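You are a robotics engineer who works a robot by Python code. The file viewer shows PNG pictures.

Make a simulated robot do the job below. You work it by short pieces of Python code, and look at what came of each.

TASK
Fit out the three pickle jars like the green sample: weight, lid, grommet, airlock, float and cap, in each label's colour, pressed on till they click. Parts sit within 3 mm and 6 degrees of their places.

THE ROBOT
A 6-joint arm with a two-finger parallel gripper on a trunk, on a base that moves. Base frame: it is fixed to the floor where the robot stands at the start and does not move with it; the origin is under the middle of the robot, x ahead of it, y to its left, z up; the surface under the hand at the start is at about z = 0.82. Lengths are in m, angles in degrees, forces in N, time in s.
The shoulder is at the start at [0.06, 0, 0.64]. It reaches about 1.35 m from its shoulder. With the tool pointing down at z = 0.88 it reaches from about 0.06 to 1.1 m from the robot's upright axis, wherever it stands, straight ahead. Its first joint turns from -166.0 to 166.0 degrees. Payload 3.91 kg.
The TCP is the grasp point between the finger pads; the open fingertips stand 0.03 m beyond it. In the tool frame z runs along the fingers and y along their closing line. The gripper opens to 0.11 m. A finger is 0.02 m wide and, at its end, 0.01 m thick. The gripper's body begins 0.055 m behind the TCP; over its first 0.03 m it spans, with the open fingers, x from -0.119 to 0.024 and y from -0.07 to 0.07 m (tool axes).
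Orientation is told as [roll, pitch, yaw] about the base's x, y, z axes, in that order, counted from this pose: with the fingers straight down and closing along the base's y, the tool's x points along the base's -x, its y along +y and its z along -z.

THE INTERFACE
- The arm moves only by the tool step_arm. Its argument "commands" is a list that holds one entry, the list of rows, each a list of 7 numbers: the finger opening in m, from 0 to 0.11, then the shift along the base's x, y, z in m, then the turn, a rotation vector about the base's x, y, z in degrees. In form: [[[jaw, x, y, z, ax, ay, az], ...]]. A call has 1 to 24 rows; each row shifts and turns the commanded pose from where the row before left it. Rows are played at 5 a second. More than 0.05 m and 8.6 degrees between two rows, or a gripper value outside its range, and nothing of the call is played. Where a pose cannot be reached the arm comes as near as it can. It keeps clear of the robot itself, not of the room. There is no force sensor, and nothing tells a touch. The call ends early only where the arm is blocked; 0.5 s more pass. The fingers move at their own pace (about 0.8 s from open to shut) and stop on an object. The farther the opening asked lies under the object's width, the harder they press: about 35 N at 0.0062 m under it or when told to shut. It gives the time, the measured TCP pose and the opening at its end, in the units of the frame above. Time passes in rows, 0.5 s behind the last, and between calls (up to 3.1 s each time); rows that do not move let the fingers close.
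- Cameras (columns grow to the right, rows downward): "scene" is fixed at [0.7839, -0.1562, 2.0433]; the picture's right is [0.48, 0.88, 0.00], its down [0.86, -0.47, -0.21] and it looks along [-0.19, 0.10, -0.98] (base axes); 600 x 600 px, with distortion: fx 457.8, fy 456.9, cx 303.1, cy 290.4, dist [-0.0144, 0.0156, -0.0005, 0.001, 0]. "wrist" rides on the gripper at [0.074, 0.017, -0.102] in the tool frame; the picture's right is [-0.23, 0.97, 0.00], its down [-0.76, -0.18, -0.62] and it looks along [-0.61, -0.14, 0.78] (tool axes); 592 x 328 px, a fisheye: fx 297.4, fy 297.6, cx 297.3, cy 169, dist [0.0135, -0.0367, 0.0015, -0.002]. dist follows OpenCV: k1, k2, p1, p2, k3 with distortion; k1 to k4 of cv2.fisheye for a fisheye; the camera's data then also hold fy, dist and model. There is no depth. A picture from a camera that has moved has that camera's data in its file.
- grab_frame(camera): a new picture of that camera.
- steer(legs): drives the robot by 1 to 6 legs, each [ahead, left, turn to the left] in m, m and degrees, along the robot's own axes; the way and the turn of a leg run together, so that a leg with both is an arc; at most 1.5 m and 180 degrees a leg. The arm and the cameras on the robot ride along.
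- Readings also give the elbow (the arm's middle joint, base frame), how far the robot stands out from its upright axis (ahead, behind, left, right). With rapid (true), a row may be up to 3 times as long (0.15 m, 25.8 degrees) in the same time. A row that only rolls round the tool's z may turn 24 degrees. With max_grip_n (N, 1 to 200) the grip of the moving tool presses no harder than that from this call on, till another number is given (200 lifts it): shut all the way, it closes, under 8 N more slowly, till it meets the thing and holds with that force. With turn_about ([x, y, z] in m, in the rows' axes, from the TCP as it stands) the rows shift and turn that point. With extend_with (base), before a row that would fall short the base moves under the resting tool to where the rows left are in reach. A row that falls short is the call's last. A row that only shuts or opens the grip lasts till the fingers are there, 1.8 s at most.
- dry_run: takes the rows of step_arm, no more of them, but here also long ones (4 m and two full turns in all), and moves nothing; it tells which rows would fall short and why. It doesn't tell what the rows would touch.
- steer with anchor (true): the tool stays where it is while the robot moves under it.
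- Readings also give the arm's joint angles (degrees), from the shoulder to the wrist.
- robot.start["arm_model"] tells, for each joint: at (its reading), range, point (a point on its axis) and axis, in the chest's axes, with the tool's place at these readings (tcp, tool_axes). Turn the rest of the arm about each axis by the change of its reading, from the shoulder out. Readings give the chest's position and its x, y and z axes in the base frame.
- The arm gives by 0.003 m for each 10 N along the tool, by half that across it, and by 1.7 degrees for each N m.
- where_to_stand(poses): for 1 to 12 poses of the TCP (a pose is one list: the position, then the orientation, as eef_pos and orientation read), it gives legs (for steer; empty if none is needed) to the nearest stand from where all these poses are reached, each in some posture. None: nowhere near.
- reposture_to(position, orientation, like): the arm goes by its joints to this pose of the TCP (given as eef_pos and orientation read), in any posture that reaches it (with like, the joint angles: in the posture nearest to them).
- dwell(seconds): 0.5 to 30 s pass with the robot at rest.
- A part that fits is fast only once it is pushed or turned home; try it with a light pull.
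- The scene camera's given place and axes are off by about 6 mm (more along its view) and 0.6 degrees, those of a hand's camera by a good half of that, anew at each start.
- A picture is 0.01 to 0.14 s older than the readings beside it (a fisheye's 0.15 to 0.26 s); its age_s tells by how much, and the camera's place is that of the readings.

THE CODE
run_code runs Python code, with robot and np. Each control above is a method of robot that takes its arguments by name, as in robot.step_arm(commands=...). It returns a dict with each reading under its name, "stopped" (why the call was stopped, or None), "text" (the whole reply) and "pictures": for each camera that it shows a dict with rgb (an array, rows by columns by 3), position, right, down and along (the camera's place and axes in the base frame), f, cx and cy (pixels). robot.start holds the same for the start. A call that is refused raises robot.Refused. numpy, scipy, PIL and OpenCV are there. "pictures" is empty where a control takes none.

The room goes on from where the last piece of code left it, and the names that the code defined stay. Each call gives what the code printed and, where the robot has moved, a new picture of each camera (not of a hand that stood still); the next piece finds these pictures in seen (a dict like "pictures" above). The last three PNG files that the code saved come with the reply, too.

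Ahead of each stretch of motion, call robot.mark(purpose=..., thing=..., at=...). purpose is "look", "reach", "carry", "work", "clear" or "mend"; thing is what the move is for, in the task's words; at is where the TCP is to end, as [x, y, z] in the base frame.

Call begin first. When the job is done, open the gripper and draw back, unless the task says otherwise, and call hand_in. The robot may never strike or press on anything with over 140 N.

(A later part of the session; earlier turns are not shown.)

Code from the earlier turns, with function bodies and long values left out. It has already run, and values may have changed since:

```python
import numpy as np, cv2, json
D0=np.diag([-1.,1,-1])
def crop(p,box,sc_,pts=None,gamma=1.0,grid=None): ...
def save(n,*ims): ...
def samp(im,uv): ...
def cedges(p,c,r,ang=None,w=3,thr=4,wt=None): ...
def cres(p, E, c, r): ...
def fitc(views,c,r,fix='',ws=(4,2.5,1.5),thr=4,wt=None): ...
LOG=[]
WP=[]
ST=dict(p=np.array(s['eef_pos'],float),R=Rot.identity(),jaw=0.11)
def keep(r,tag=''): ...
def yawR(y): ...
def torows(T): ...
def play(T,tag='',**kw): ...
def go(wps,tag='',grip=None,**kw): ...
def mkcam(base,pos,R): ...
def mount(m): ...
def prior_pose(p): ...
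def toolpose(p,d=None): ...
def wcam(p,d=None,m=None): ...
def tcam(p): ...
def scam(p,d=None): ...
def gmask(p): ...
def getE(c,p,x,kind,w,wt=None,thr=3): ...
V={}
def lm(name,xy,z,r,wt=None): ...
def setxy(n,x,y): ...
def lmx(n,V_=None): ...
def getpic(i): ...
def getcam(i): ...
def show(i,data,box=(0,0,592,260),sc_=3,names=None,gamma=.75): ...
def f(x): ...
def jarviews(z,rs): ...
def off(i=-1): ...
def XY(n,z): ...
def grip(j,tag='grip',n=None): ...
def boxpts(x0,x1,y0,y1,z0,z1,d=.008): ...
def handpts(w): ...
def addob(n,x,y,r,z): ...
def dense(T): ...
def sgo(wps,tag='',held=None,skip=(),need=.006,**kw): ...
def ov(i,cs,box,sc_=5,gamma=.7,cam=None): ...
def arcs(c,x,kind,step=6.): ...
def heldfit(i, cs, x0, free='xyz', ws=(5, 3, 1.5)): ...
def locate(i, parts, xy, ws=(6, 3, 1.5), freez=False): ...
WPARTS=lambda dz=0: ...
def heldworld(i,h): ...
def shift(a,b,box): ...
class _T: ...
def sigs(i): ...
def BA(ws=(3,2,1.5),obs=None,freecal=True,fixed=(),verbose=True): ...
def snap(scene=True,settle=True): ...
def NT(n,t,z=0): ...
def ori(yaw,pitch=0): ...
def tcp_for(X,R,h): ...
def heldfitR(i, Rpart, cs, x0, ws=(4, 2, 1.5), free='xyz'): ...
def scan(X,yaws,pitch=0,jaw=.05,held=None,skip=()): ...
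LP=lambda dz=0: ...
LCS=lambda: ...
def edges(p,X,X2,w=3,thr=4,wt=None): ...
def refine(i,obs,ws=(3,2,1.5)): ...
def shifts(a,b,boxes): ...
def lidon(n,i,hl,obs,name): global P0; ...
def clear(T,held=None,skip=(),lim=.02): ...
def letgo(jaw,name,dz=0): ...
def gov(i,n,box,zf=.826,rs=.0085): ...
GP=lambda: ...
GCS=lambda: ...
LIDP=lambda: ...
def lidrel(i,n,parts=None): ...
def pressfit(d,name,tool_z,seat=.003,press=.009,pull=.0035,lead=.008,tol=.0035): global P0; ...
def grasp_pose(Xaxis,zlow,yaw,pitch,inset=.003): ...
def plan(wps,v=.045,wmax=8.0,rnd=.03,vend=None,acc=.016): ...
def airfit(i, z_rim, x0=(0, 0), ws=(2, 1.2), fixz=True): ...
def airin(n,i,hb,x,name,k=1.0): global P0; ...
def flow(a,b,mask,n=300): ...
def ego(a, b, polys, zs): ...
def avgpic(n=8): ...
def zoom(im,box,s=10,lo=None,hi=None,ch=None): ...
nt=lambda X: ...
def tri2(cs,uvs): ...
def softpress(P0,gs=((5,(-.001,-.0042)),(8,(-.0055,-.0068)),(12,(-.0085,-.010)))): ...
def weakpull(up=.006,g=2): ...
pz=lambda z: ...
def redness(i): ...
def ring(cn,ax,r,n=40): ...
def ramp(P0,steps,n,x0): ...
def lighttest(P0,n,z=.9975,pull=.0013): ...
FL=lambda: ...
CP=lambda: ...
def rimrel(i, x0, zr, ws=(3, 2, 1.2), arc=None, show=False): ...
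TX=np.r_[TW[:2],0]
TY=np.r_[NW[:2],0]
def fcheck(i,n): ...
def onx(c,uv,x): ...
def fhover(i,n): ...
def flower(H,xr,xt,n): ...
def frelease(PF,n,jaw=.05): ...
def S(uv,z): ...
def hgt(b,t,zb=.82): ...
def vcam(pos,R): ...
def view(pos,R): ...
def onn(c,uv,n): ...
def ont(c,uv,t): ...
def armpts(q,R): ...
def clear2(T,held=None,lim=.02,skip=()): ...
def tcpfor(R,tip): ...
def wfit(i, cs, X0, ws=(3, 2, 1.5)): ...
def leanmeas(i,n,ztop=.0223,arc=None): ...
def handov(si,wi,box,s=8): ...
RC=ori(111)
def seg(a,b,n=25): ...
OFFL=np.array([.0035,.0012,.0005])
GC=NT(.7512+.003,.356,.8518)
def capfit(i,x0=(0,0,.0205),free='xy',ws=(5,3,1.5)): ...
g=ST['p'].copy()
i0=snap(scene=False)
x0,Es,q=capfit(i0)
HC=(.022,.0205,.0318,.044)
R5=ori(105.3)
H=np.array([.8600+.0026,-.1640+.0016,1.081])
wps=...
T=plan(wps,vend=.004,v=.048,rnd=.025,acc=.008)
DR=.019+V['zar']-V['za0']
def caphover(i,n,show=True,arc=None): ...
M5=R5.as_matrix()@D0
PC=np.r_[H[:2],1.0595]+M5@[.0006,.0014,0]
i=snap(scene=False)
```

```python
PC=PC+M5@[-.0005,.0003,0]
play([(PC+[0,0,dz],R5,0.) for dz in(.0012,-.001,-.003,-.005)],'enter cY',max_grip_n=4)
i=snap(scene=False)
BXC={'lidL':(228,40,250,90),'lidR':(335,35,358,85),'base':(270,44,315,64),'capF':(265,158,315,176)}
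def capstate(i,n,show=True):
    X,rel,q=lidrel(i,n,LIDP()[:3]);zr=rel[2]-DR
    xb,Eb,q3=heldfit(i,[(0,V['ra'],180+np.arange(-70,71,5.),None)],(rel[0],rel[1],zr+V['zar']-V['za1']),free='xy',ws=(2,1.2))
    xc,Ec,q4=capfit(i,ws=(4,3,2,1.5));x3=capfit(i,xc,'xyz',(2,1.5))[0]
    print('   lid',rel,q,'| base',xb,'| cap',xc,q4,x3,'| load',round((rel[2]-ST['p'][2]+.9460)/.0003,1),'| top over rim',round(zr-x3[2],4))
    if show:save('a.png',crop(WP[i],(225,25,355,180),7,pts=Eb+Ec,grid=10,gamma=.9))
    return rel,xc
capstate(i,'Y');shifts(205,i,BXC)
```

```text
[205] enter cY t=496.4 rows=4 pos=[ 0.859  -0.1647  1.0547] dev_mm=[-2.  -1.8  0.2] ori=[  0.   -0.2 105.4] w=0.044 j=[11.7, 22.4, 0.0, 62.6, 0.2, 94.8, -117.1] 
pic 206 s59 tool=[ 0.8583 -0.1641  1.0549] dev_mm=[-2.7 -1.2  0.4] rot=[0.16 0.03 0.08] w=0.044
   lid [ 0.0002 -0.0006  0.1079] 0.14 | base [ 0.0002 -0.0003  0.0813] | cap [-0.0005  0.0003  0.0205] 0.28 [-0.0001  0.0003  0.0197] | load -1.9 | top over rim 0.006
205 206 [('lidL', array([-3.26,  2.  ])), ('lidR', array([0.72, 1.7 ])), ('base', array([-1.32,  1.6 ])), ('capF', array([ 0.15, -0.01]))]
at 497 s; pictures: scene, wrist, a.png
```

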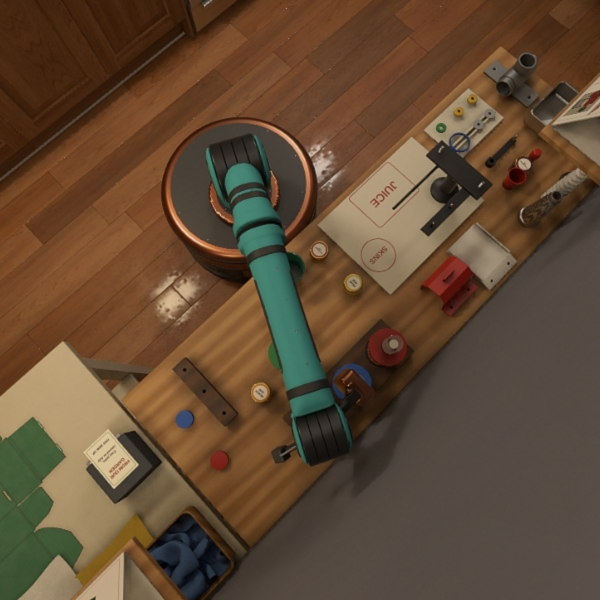

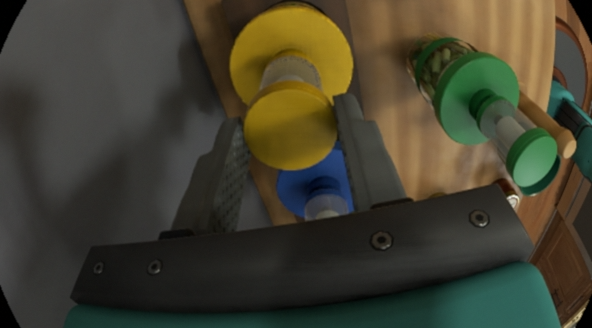

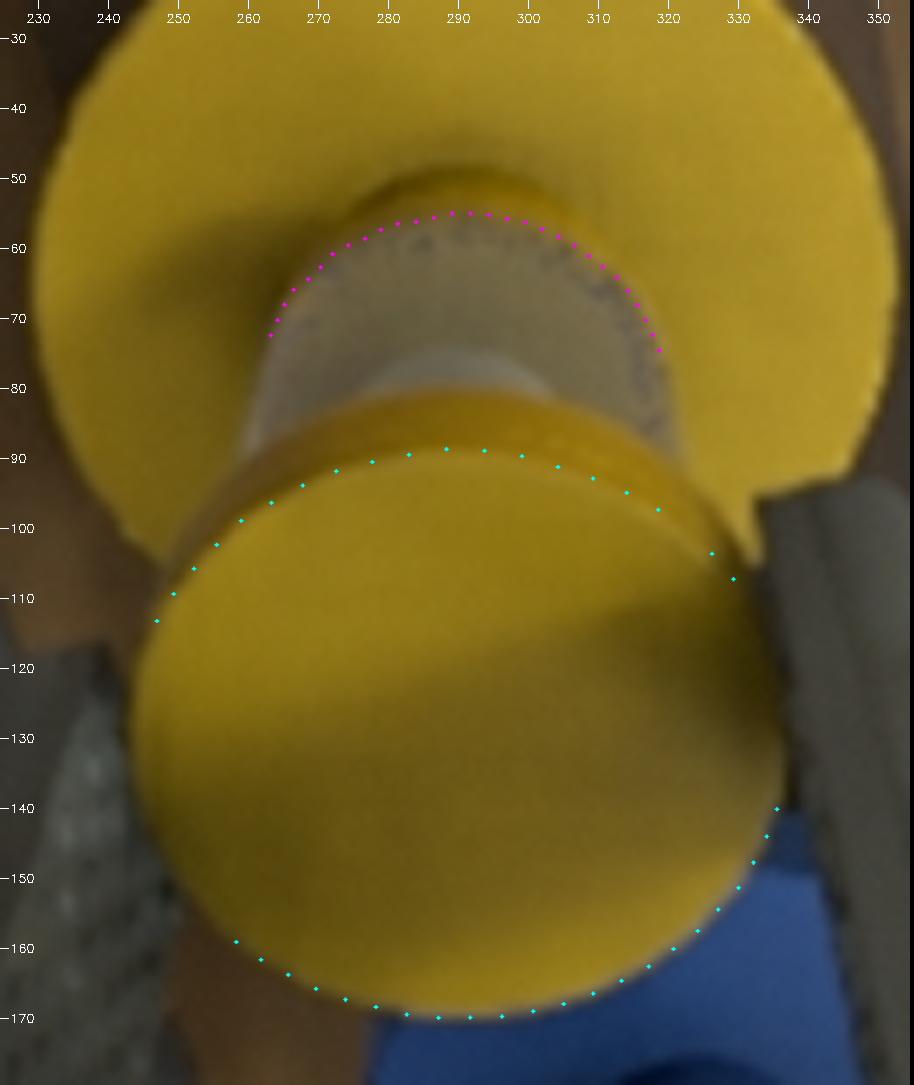

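```python
PS_=np.r_[(PC+M5@[.0003,-.0002,0])[:2],1.0523]
robot.mark(purpose='work',thing='yellow cap',at=(PS_+[0,0,-.008]).tolist())
def cramp(P0,steps,n,R):
    out=[]
    for G,dzs in steps:
        play([(P0+[0,0,dz],R,0.) for dz in dzs],'press',max_grip_n=G)
        i=snap(scene=False,settle=False);capstate(i,n);shifts(i-1,i,BXC);out.append(i)
    return out
ii=cramp(PS_,[(4,(.0005,-.001,-.0025)),(7,(-.0037,-.0048))],'Y',R5)
```

```text
[206] press t=497.7 rows=3 pos=[ 0.8593 -0.1661  1.0529] dev_mm=[-2.  -2.9  3.1] ori=[ -0.1  -0.1 105.4] w=0.0442 j=[11.7, 22.4, 0.0, 62.8, 0.2, 94.5, -117.1] 
pic 207 s59 tool=[ 0.8588 -0.1649  1.0531] dev_mm=[-2.5 -1.7  3.3] rot=[ 0.09 -0.09  0.1 ] w=0.0442
   lid [-0.0002 -0.0006  0.1068] 0.25 | base [-0.     -0.0001  0.0802] | cap [-0.0005  0.0003  0.0205] 0.28 [-0.0001  0.0003  0.0197] | load 10.2 | top over rim 0.005
206 207 [('lidL', array([-0.09,  0.66])), ('lidR', array([0.28, 0.71])), ('base', array([0.41, 0.66])), ('capF', array([-0.07,  0.01]))]
[207] press t=498.4 rows=2 pos=[ 0.8586 -0.1645  1.0494] dev_mm=[-2.7 -1.3  1.9] ori=[ -0.2  -0.1 105.4] w=0.0442 j=[11.7, 22.2, 0.0, 63.3, 0.2, 94.1, -117.1] 
pic 208 s59 tool=[ 0.8582 -0.1644  1.0502] dev_mm=[-3.1 -1.3  2.7] rot=[ 0.12 -0.14  0.08] w=0.0442
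   lid [ 0.     -0.0007  0.1049] 0.14 | base [-0.     -0.0002  0.0782] | cap [-0.0014  0.0002  0.0205] 0.33 [-0.0004  0.0003  0.018 ] | load 11.2 | top over rim 0.0046
207 208 [('lidL', array([-0.74,  0.74])), ('lidR', array([0.34, 0.84])), ('base', array([-0.4 ,  0.85])), ('capF', array([0.07, 2.52]))]
at 498 s; pictures: scene, wrist, a.png
```

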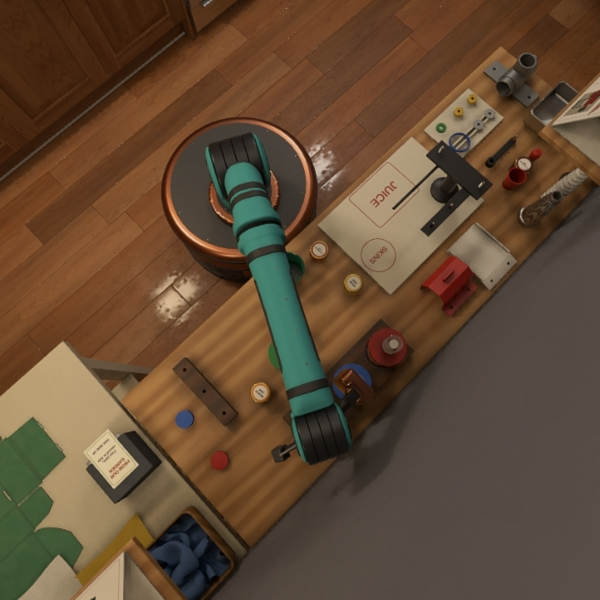

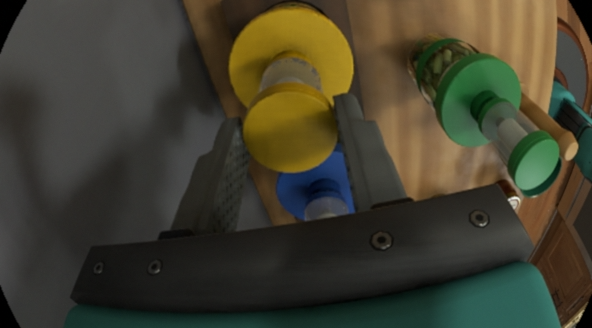

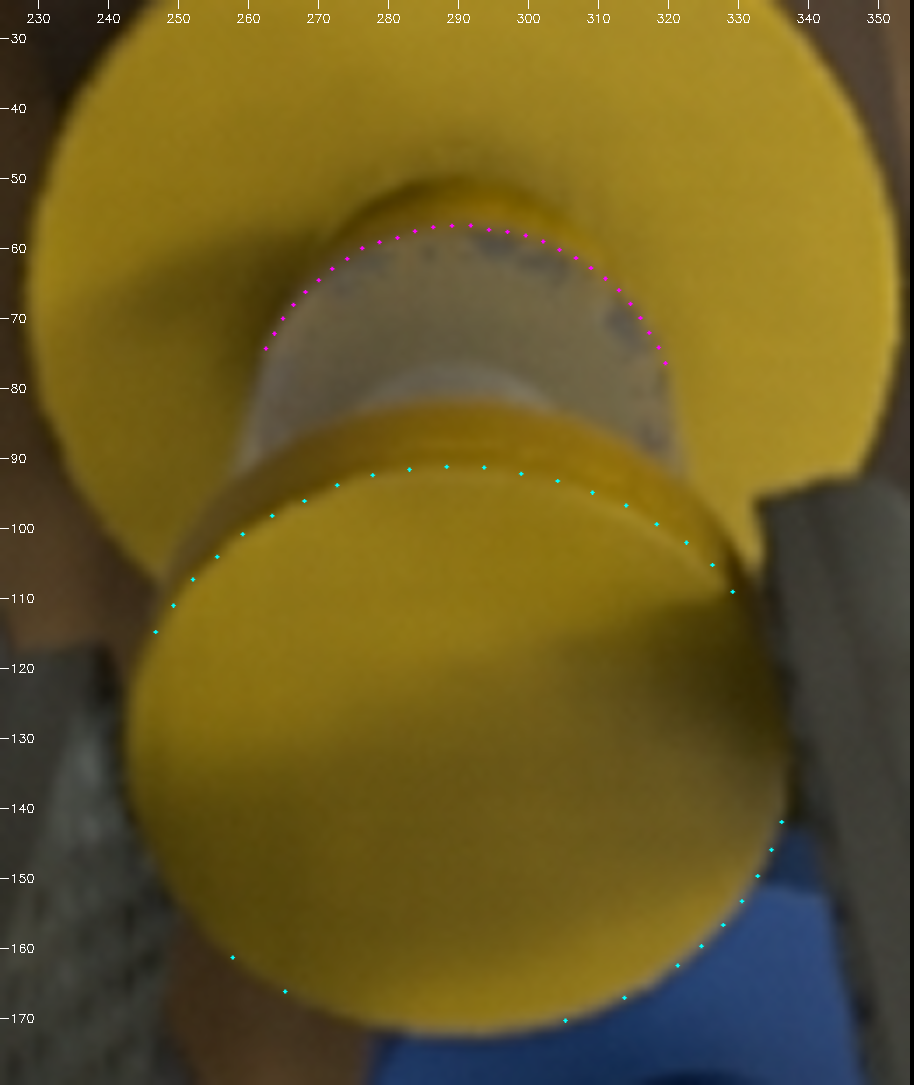

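```python
jj=cramp(PS_,[(9.5,(-.006,-.0072)),(12,(-.0084,-.0096))],'Y',R5)
```

```text
[208] press t=498.9 rows=2 pos=[ 0.8585 -0.1646  1.0492] dev_mm=[-2.8 -1.4  4.1] ori=[ -0.3   0.  105.4] w=0.044 j=[11.7, 22.2, 0.0, 63.4, 0.2, 93.9, -117.1] 
pic 209 s59 tool=[ 0.8581 -0.1646  1.05  ] dev_mm=[-3.2 -1.4  4.9] rot=[ 0.11 -0.26  0.09] w=0.044
   lid [ 0.0001 -0.0008  0.1039] 0.25 | base [ 0.0001 -0.0006  0.0773] | cap [-0.0017 -0.0001  0.0205] 0.17 [-0.0003  0.0003  0.017 ] | load 16.1 | top over rim 0.0047
208 209 [('lidL', array([-0.28,  0.21])), ('lidR', array([0.11, 0.12])), ('base', array([-0.19,  0.07])), ('capF', array([-0.33,  1.11]))]
[209] press t=499.5 rows=2 pos=[ 0.858  -0.1656  1.0497] dev_mm=[-3.3 -2.4  7. ] ori=[ -0.3   0.  105.4] w=0.044 j=[11.7, 22.2, 0.0, 63.6, 0.2, 93.7, -117.1] 
pic 210 s59 tool=[ 0.8581 -0.1648  1.05  ] dev_mm=[-3.2 -1.6  7.3] rot=[ 0.11 -0.33  0.12] w=0.044
   lid [-0.0002 -0.0005  0.1029] 0.13 | base [-0.0002 -0.0001  0.0762] | cap [-0.0016 -0.0002  0.0205] 0.13 [-0.0003  0.0003  0.017 ] | load 20.6 | top over rim 0.0037
209 210 [('lidL', array([0.36, 0.51])), ('lidR', array([0.67, 0.85])), ('base', array([0.6 , 0.78])), ('capF', array([0.01, 0.01]))]
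at 500 s; pictures: scene, wrist, a.png
```

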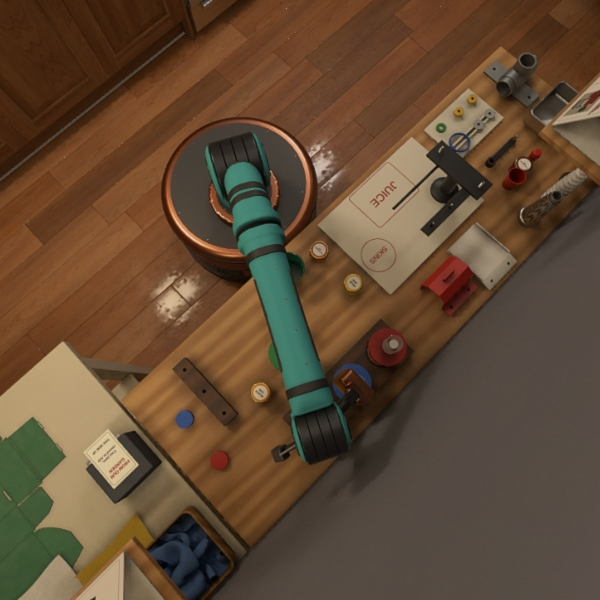

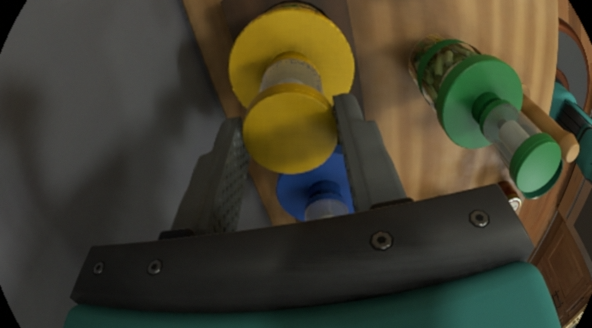

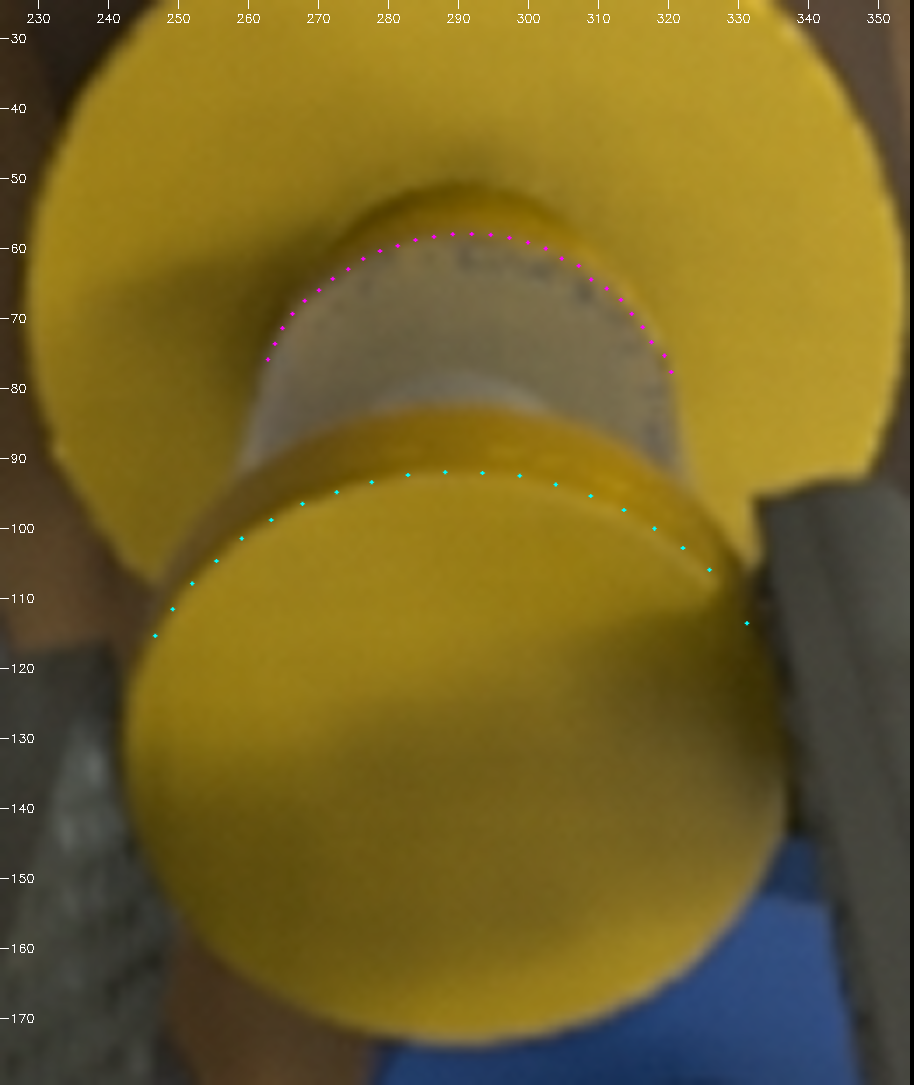

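```python
def captest(n,R,pull=.0014,G=3):
    Q=ST['p'].copy()
    play([(Q,R,.052),(Q,R,.052)],'open');i0=snap(scene=False,settle=False);capstate(i0,n,False)
    play([(Q,R,0.)],'lightgrip',max_grip_n=G);i1=snap(scene=False);capstate(i1,n,False)
    play([(Q+[0,0,pull*.55],R,0.),(Q+[0,0,pull],R,0.)],'pull');i2=snap(scene=False);capstate(i2,n)
    shifts(i0,i1,BXC);shifts(i1,i2,BXC);return i0,i1,i2
BXC['capF']=(265,162,315,188)
kk=captest('Y',R5)
```

```text
[210] open t=500.3 rows=2 pos=[ 0.8583 -0.1642  1.0416] dev_mm=[-3.  -1.  -1.1] ori=[  0.    0.1 105.4] w=0.052 j=[11.6, 22.1, 0.0, 64.3, -0.2, 93.2, -117.0] 
pic 211 s59 tool=[ 0.8587 -0.1643  1.0424] dev_mm=[-2.6 -1.1 -0.3] rot=[-0.21 -0.04  0.07] w=0.052
   lid [-0.001  -0.0005  0.0956] 0.24 | base [-0.0009 -0.0001  0.069 ] | cap [-0.0006  0.0002  0.0205] 0.21 [0.0003 0.0004 0.0184] | load -3.6 | top over rim -0.0049
[211] lightgrip t=501.3 rows=1 pos=[ 0.8597 -0.1646  1.0413] dev_mm=[-1.6 -1.4 -1.4] ori=[  0.1   0.  105.4] w=0.0443 j=[11.6, 22.2, 0.0, 64.2, -0.1, 93.4, -117.0] 
pic 212 s59 tool=[ 0.858  -0.1645  1.0427] dev_mm=[-3.3 -1.3  0. ] rot=[-0.1   0.13  0.08] w=0.044
   lid [-0.     -0.0006  0.0959] 0.24 | base [-0.0001 -0.0001  0.0693] | cap [0.0003 0.0002 0.0205] 0.17 [0.0011 0.0005 0.0184] | load -2.6 | top over rim -0.0047
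[212] pull t=502.4 rows=2 pos=[ 0.8589 -0.1651  1.0437] dev_mm=[-2.4 -1.9 -0.4] ori=[  0.    0.  105.4] w=0.0442 j=[11.6, 22.1, 0.0, 64.1, -0.1, 93.4, -117.0] 
pic 213 s59 tool=[ 0.8592 -0.1648  1.0438] dev_mm=[-2.  -1.6 -0.3] rot=[-0.1  -0.    0.11] w=0.0442
   lid [-0.0003 -0.0004  0.0974] 0.21 | base [-0.0006 -0.0003  0.0707] | cap [0.0003 0.0003 0.0205] 0.19 [0.0011 0.0005 0.0185] | load -2.4 | top over rim -0.0032
211 212 [('lidL', array([-0.12, -2.06])), ('lidR', array([-0.52, -1.61])), ('base', array([-0.46, -1.34])), ('capF', array([-0.12, -1.51]))]
212 213 [('lidL', array([ 1.15, -0.93])), ('lidR', array([-0.  , -0.15])), ('base', array([ 0.16, -0.28])), ('capF', array([-0.08, -0.05]))]
at 503 s; pictures: scene, wrist, a.png
```

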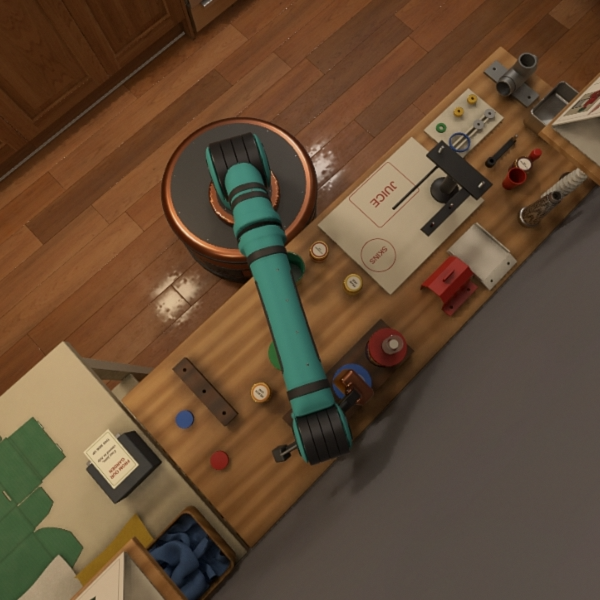

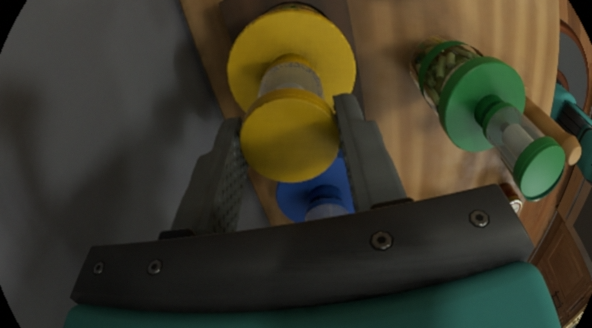

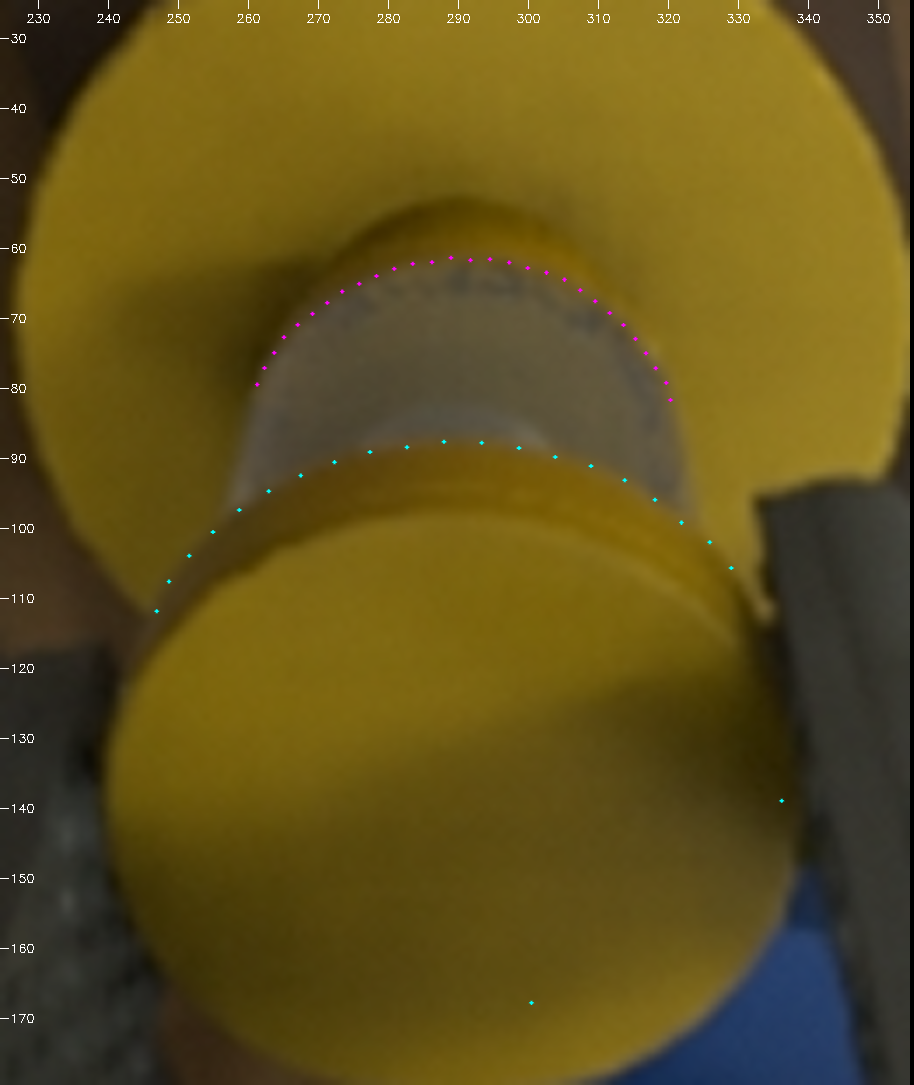

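```python
def basefree(i,n):
    X,rel,q=lidrel(i,n,LIDP()[:3]);zb=rel[2]-DR+V['zar']-V['za1']
    x,E,q=heldfit(i,[(0,V['ra'],180+np.arange(-85,86,3.),None)],(rel[0],rel[1],zb),free='xyz',ws=(2,1.2,1.2));return rel,x,round(q,2)
for k in(210,211,212,213):print(k,basefree(k,'Y'))
BXD={'lidL':(222,45,240,90),'lidR':(345,40,362,85),'lidT':(265,0,320,14),'collar':(275,48,308,57),'baseT':(272,57,310,70),'baseL':(256,70,270,90),'baseR':(312,68,326,90),'float':(275,79,305,86),'skirt':(265,85,315,102)}
shifts(212,213,BXD)
save('a.png',crop(WP[212],(245,40,335,110),9,grid=10,gamma=.9),crop(WP[213],(245,40,335,110),9,grid=10,gamma=.9))
d=WP[213]['rgb'].astype(float)-WP[212]['rgb'].astype(float);d=cv2.GaussianBlur(d,(0,0),.7)
save('b.png',crop(np.clip(128+d*6,0,255).astype(np.uint8),(200,0,400,200),5,grid=10))
```

```text
210 (array([-0.0002, -0.0005,  0.1029]), array([0.0009, 0.0003, 0.072 ]), np.float64(0.19))
211 (array([-0.001 , -0.0005,  0.0956]), array([0.0003, 0.0002, 0.0648]), np.float64(0.08))
212 (array([-0.    , -0.0006,  0.0959]), array([0.0008, 0.0002, 0.0661]), np.float64(0.17))
213 (array([-0.0003, -0.0004,  0.0974]), array([0.0011, 0.0002, 0.0651]), np.float64(0.17))
212 213 [('lidL', array([ 0.81, -0.33])), ('lidR', array([-0.02, -0.3 ])), ('lidT', array([0.45, 0.1 ])), ('collar', array([ 0.18, -0.31])), ('baseT', array([ 0.07, -0.1 ])), ('baseL', array([-0.47,  0.26])), ('baseR', array([-0.36, -0.22])), ('float', array([ 0.44, -0.04])), ('skirt', array([ 0.09, -0.16]))]
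at 503 s; pictures: a.png, b.png
```

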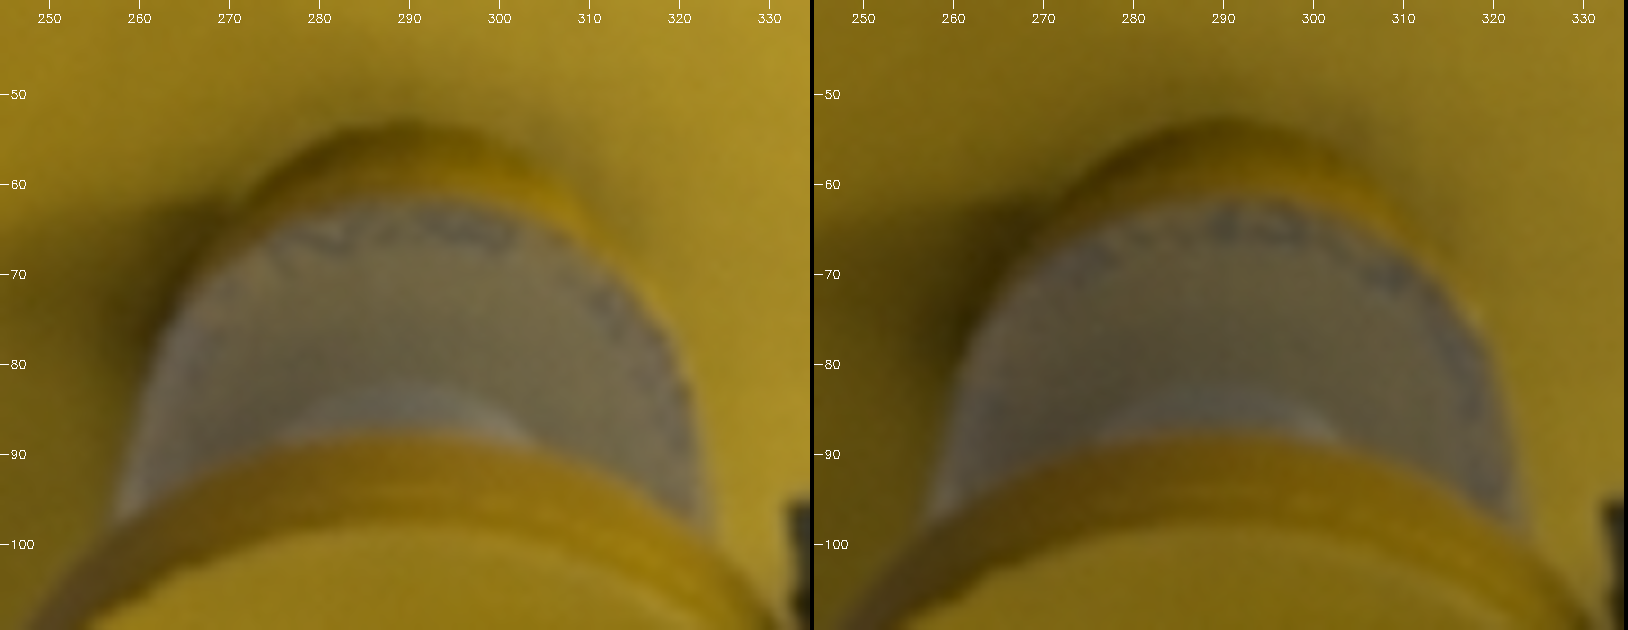

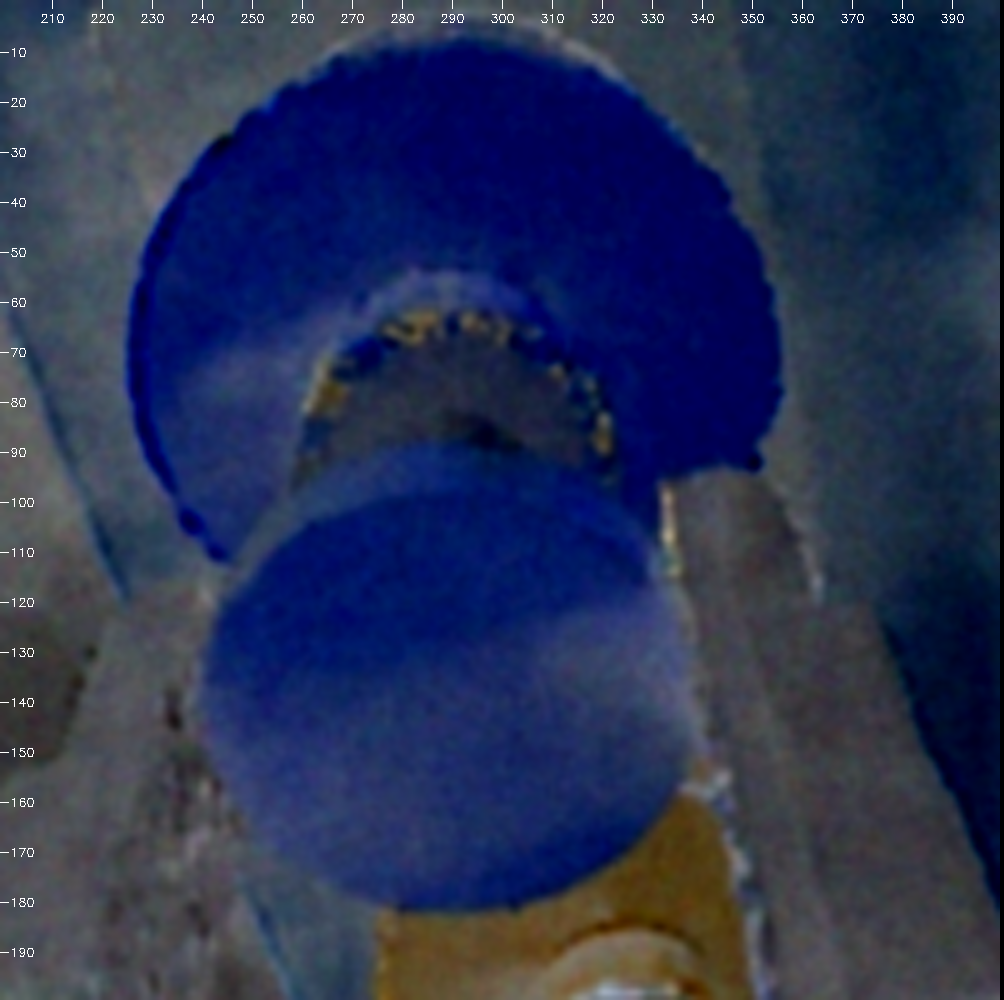

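```python
Q=ST['p'].copy()
robot.mark(purpose='mend',thing='yellow cap',at=(Q+[0,0,.0035]).tolist())
play([(Q+[0,0,dz],R5,0.) for dz in(.001,.0022,.0035)],'lift test')
i=snap();print(basefree(i,'Y'));shifts(213,i,BXD)
save('a.png',crop(WP[212],(245,40,335,110),9,grid=10,gamma=.9),crop(WP[i],(245,40,335,110),9,grid=10,gamma=.9))
```

```text
[213] lift test t=503.7 rows=3 pos=[ 0.8583 -0.1638  1.0467] dev_mm=[-3.  -0.6 -0.9] ori=[  0.1   0.  105.4] w=0.0442 j=[11.6, 22.3, 0.0, 63.6, -0.1, 93.9, -117.0] 
pic 214 s60 tool=[ 0.8574 -0.1644  1.0476] dev_mm=[-3.9 -1.2 -0. ] rot=[-0.12  0.08  0.14] w=0.0442
(array([-0.0005, -0.0009,  0.1007]), array([0.0005, 0.0002, 0.0671]), np.float64(0.08))
213 214 [('lidL', array([ 0.34, -0.88])), ('lidR', array([-1.62, -1.31])), ('lidT', array([-0.7 , -0.19])), ('collar', array([-0.98, -0.96])), ('baseT', array([-0.06, -0.89])), ('baseL', array([ 1.  , -1.08])), ('baseR', array([0.89, 1.67])), ('float', array([-0.14, -0.43])), ('skirt', array([-0.3 ,  0.12]))]
at 504 s; pictures: scene, wrist, a.png
```

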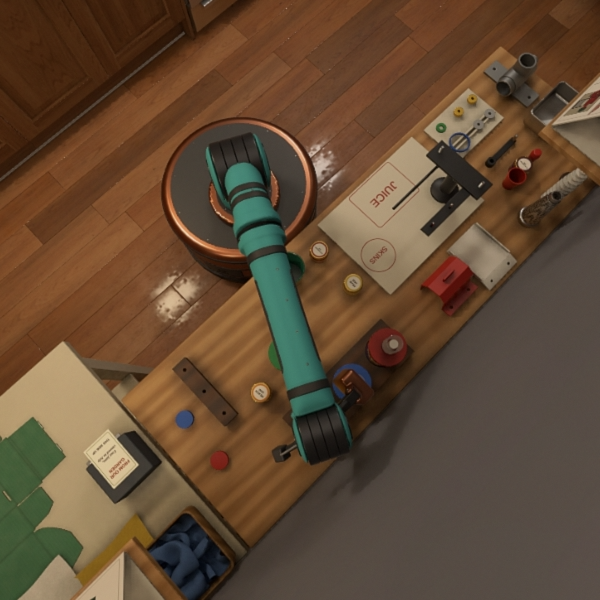

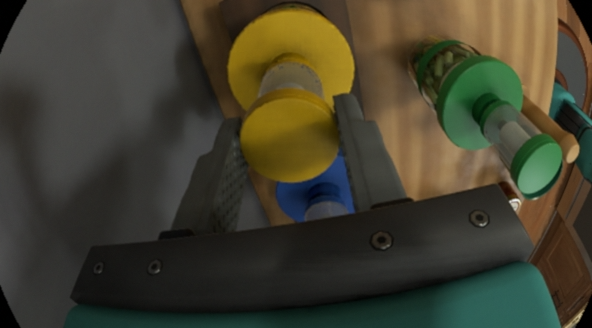

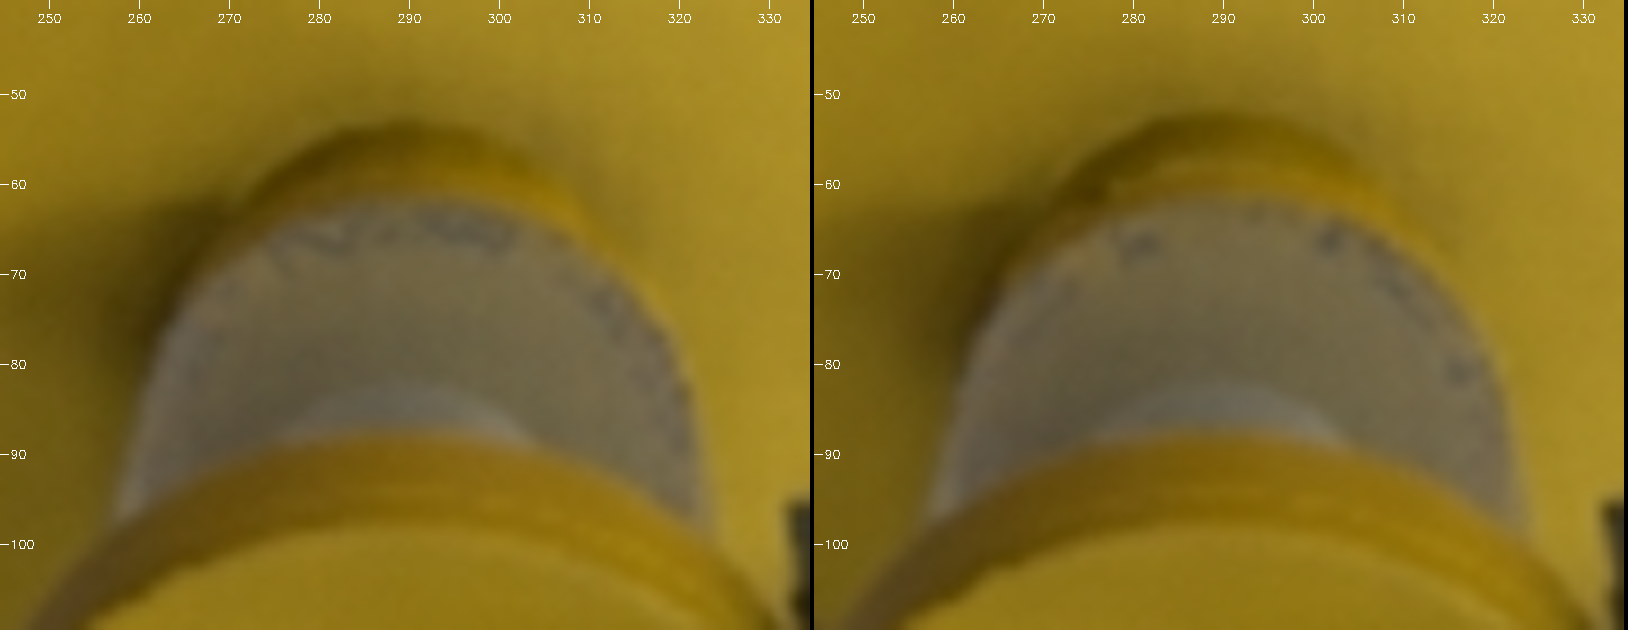

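```python
Q0=np.r_[Q[:2],1.0427]   # command height at which this grip was taken (stack seated)
robot.mark(purpose='mend',thing='yellow airlock',at=(Q0+[0,0,.026]).tolist())
play([(Q0+[0,0,dz],R5,0.) for dz in(.008,.013,.019,.024,.026)],'lift clear',max_grip_n=5)
i=snap();print(basefree(i,'Y'));shifts(214,i,BXD)
save('a.png',crop(WP[212],(245,30,335,110),9,grid=10,gamma=.9),crop(WP[i],(245,30,335,110),9,grid=10,gamma=.9))
save('b.png',zoom(WP[i],(255,35,325,85),16))
```

```text
[214] lift clear t=505.6 rows=5 pos=[ 0.8605 -0.1648  1.0688] dev_mm=[-0.8 -1.6  0.1] ori=[  0.2   0.  105.4] w=0.0442 j=[11.6, 22.7, 0.0, 60.6, -0.1, 96.5, -117.0] 
pic 215 s61 tool=[ 0.8591 -0.1642  1.0689] dev_mm=[-2.1 -1.   0.2] rot=[-0.07  0.13  0.14] w=0.0442
(array([-0.0007, -0.0007,  0.1224]), array([-0.01  , -0.0036,  0.1369]), np.float64(0.07))
214 215 [('lidL', array([ 6.1 , -7.94])), ('lidR', array([-4.35, -7.9 ])), ('lidT', array([-0.5 , -2.97])), ('collar', None), ('baseT', array([5.22, 3.45])), ('baseL', array([  4.99, -12.19])), ('baseR', array([0.25, 0.03])), ('float', array([ 0.18, -0.15])), ('skirt', array([-0.33, -0.17]))]
at 506 s; pictures: scene, wrist, a.png, b.png
```

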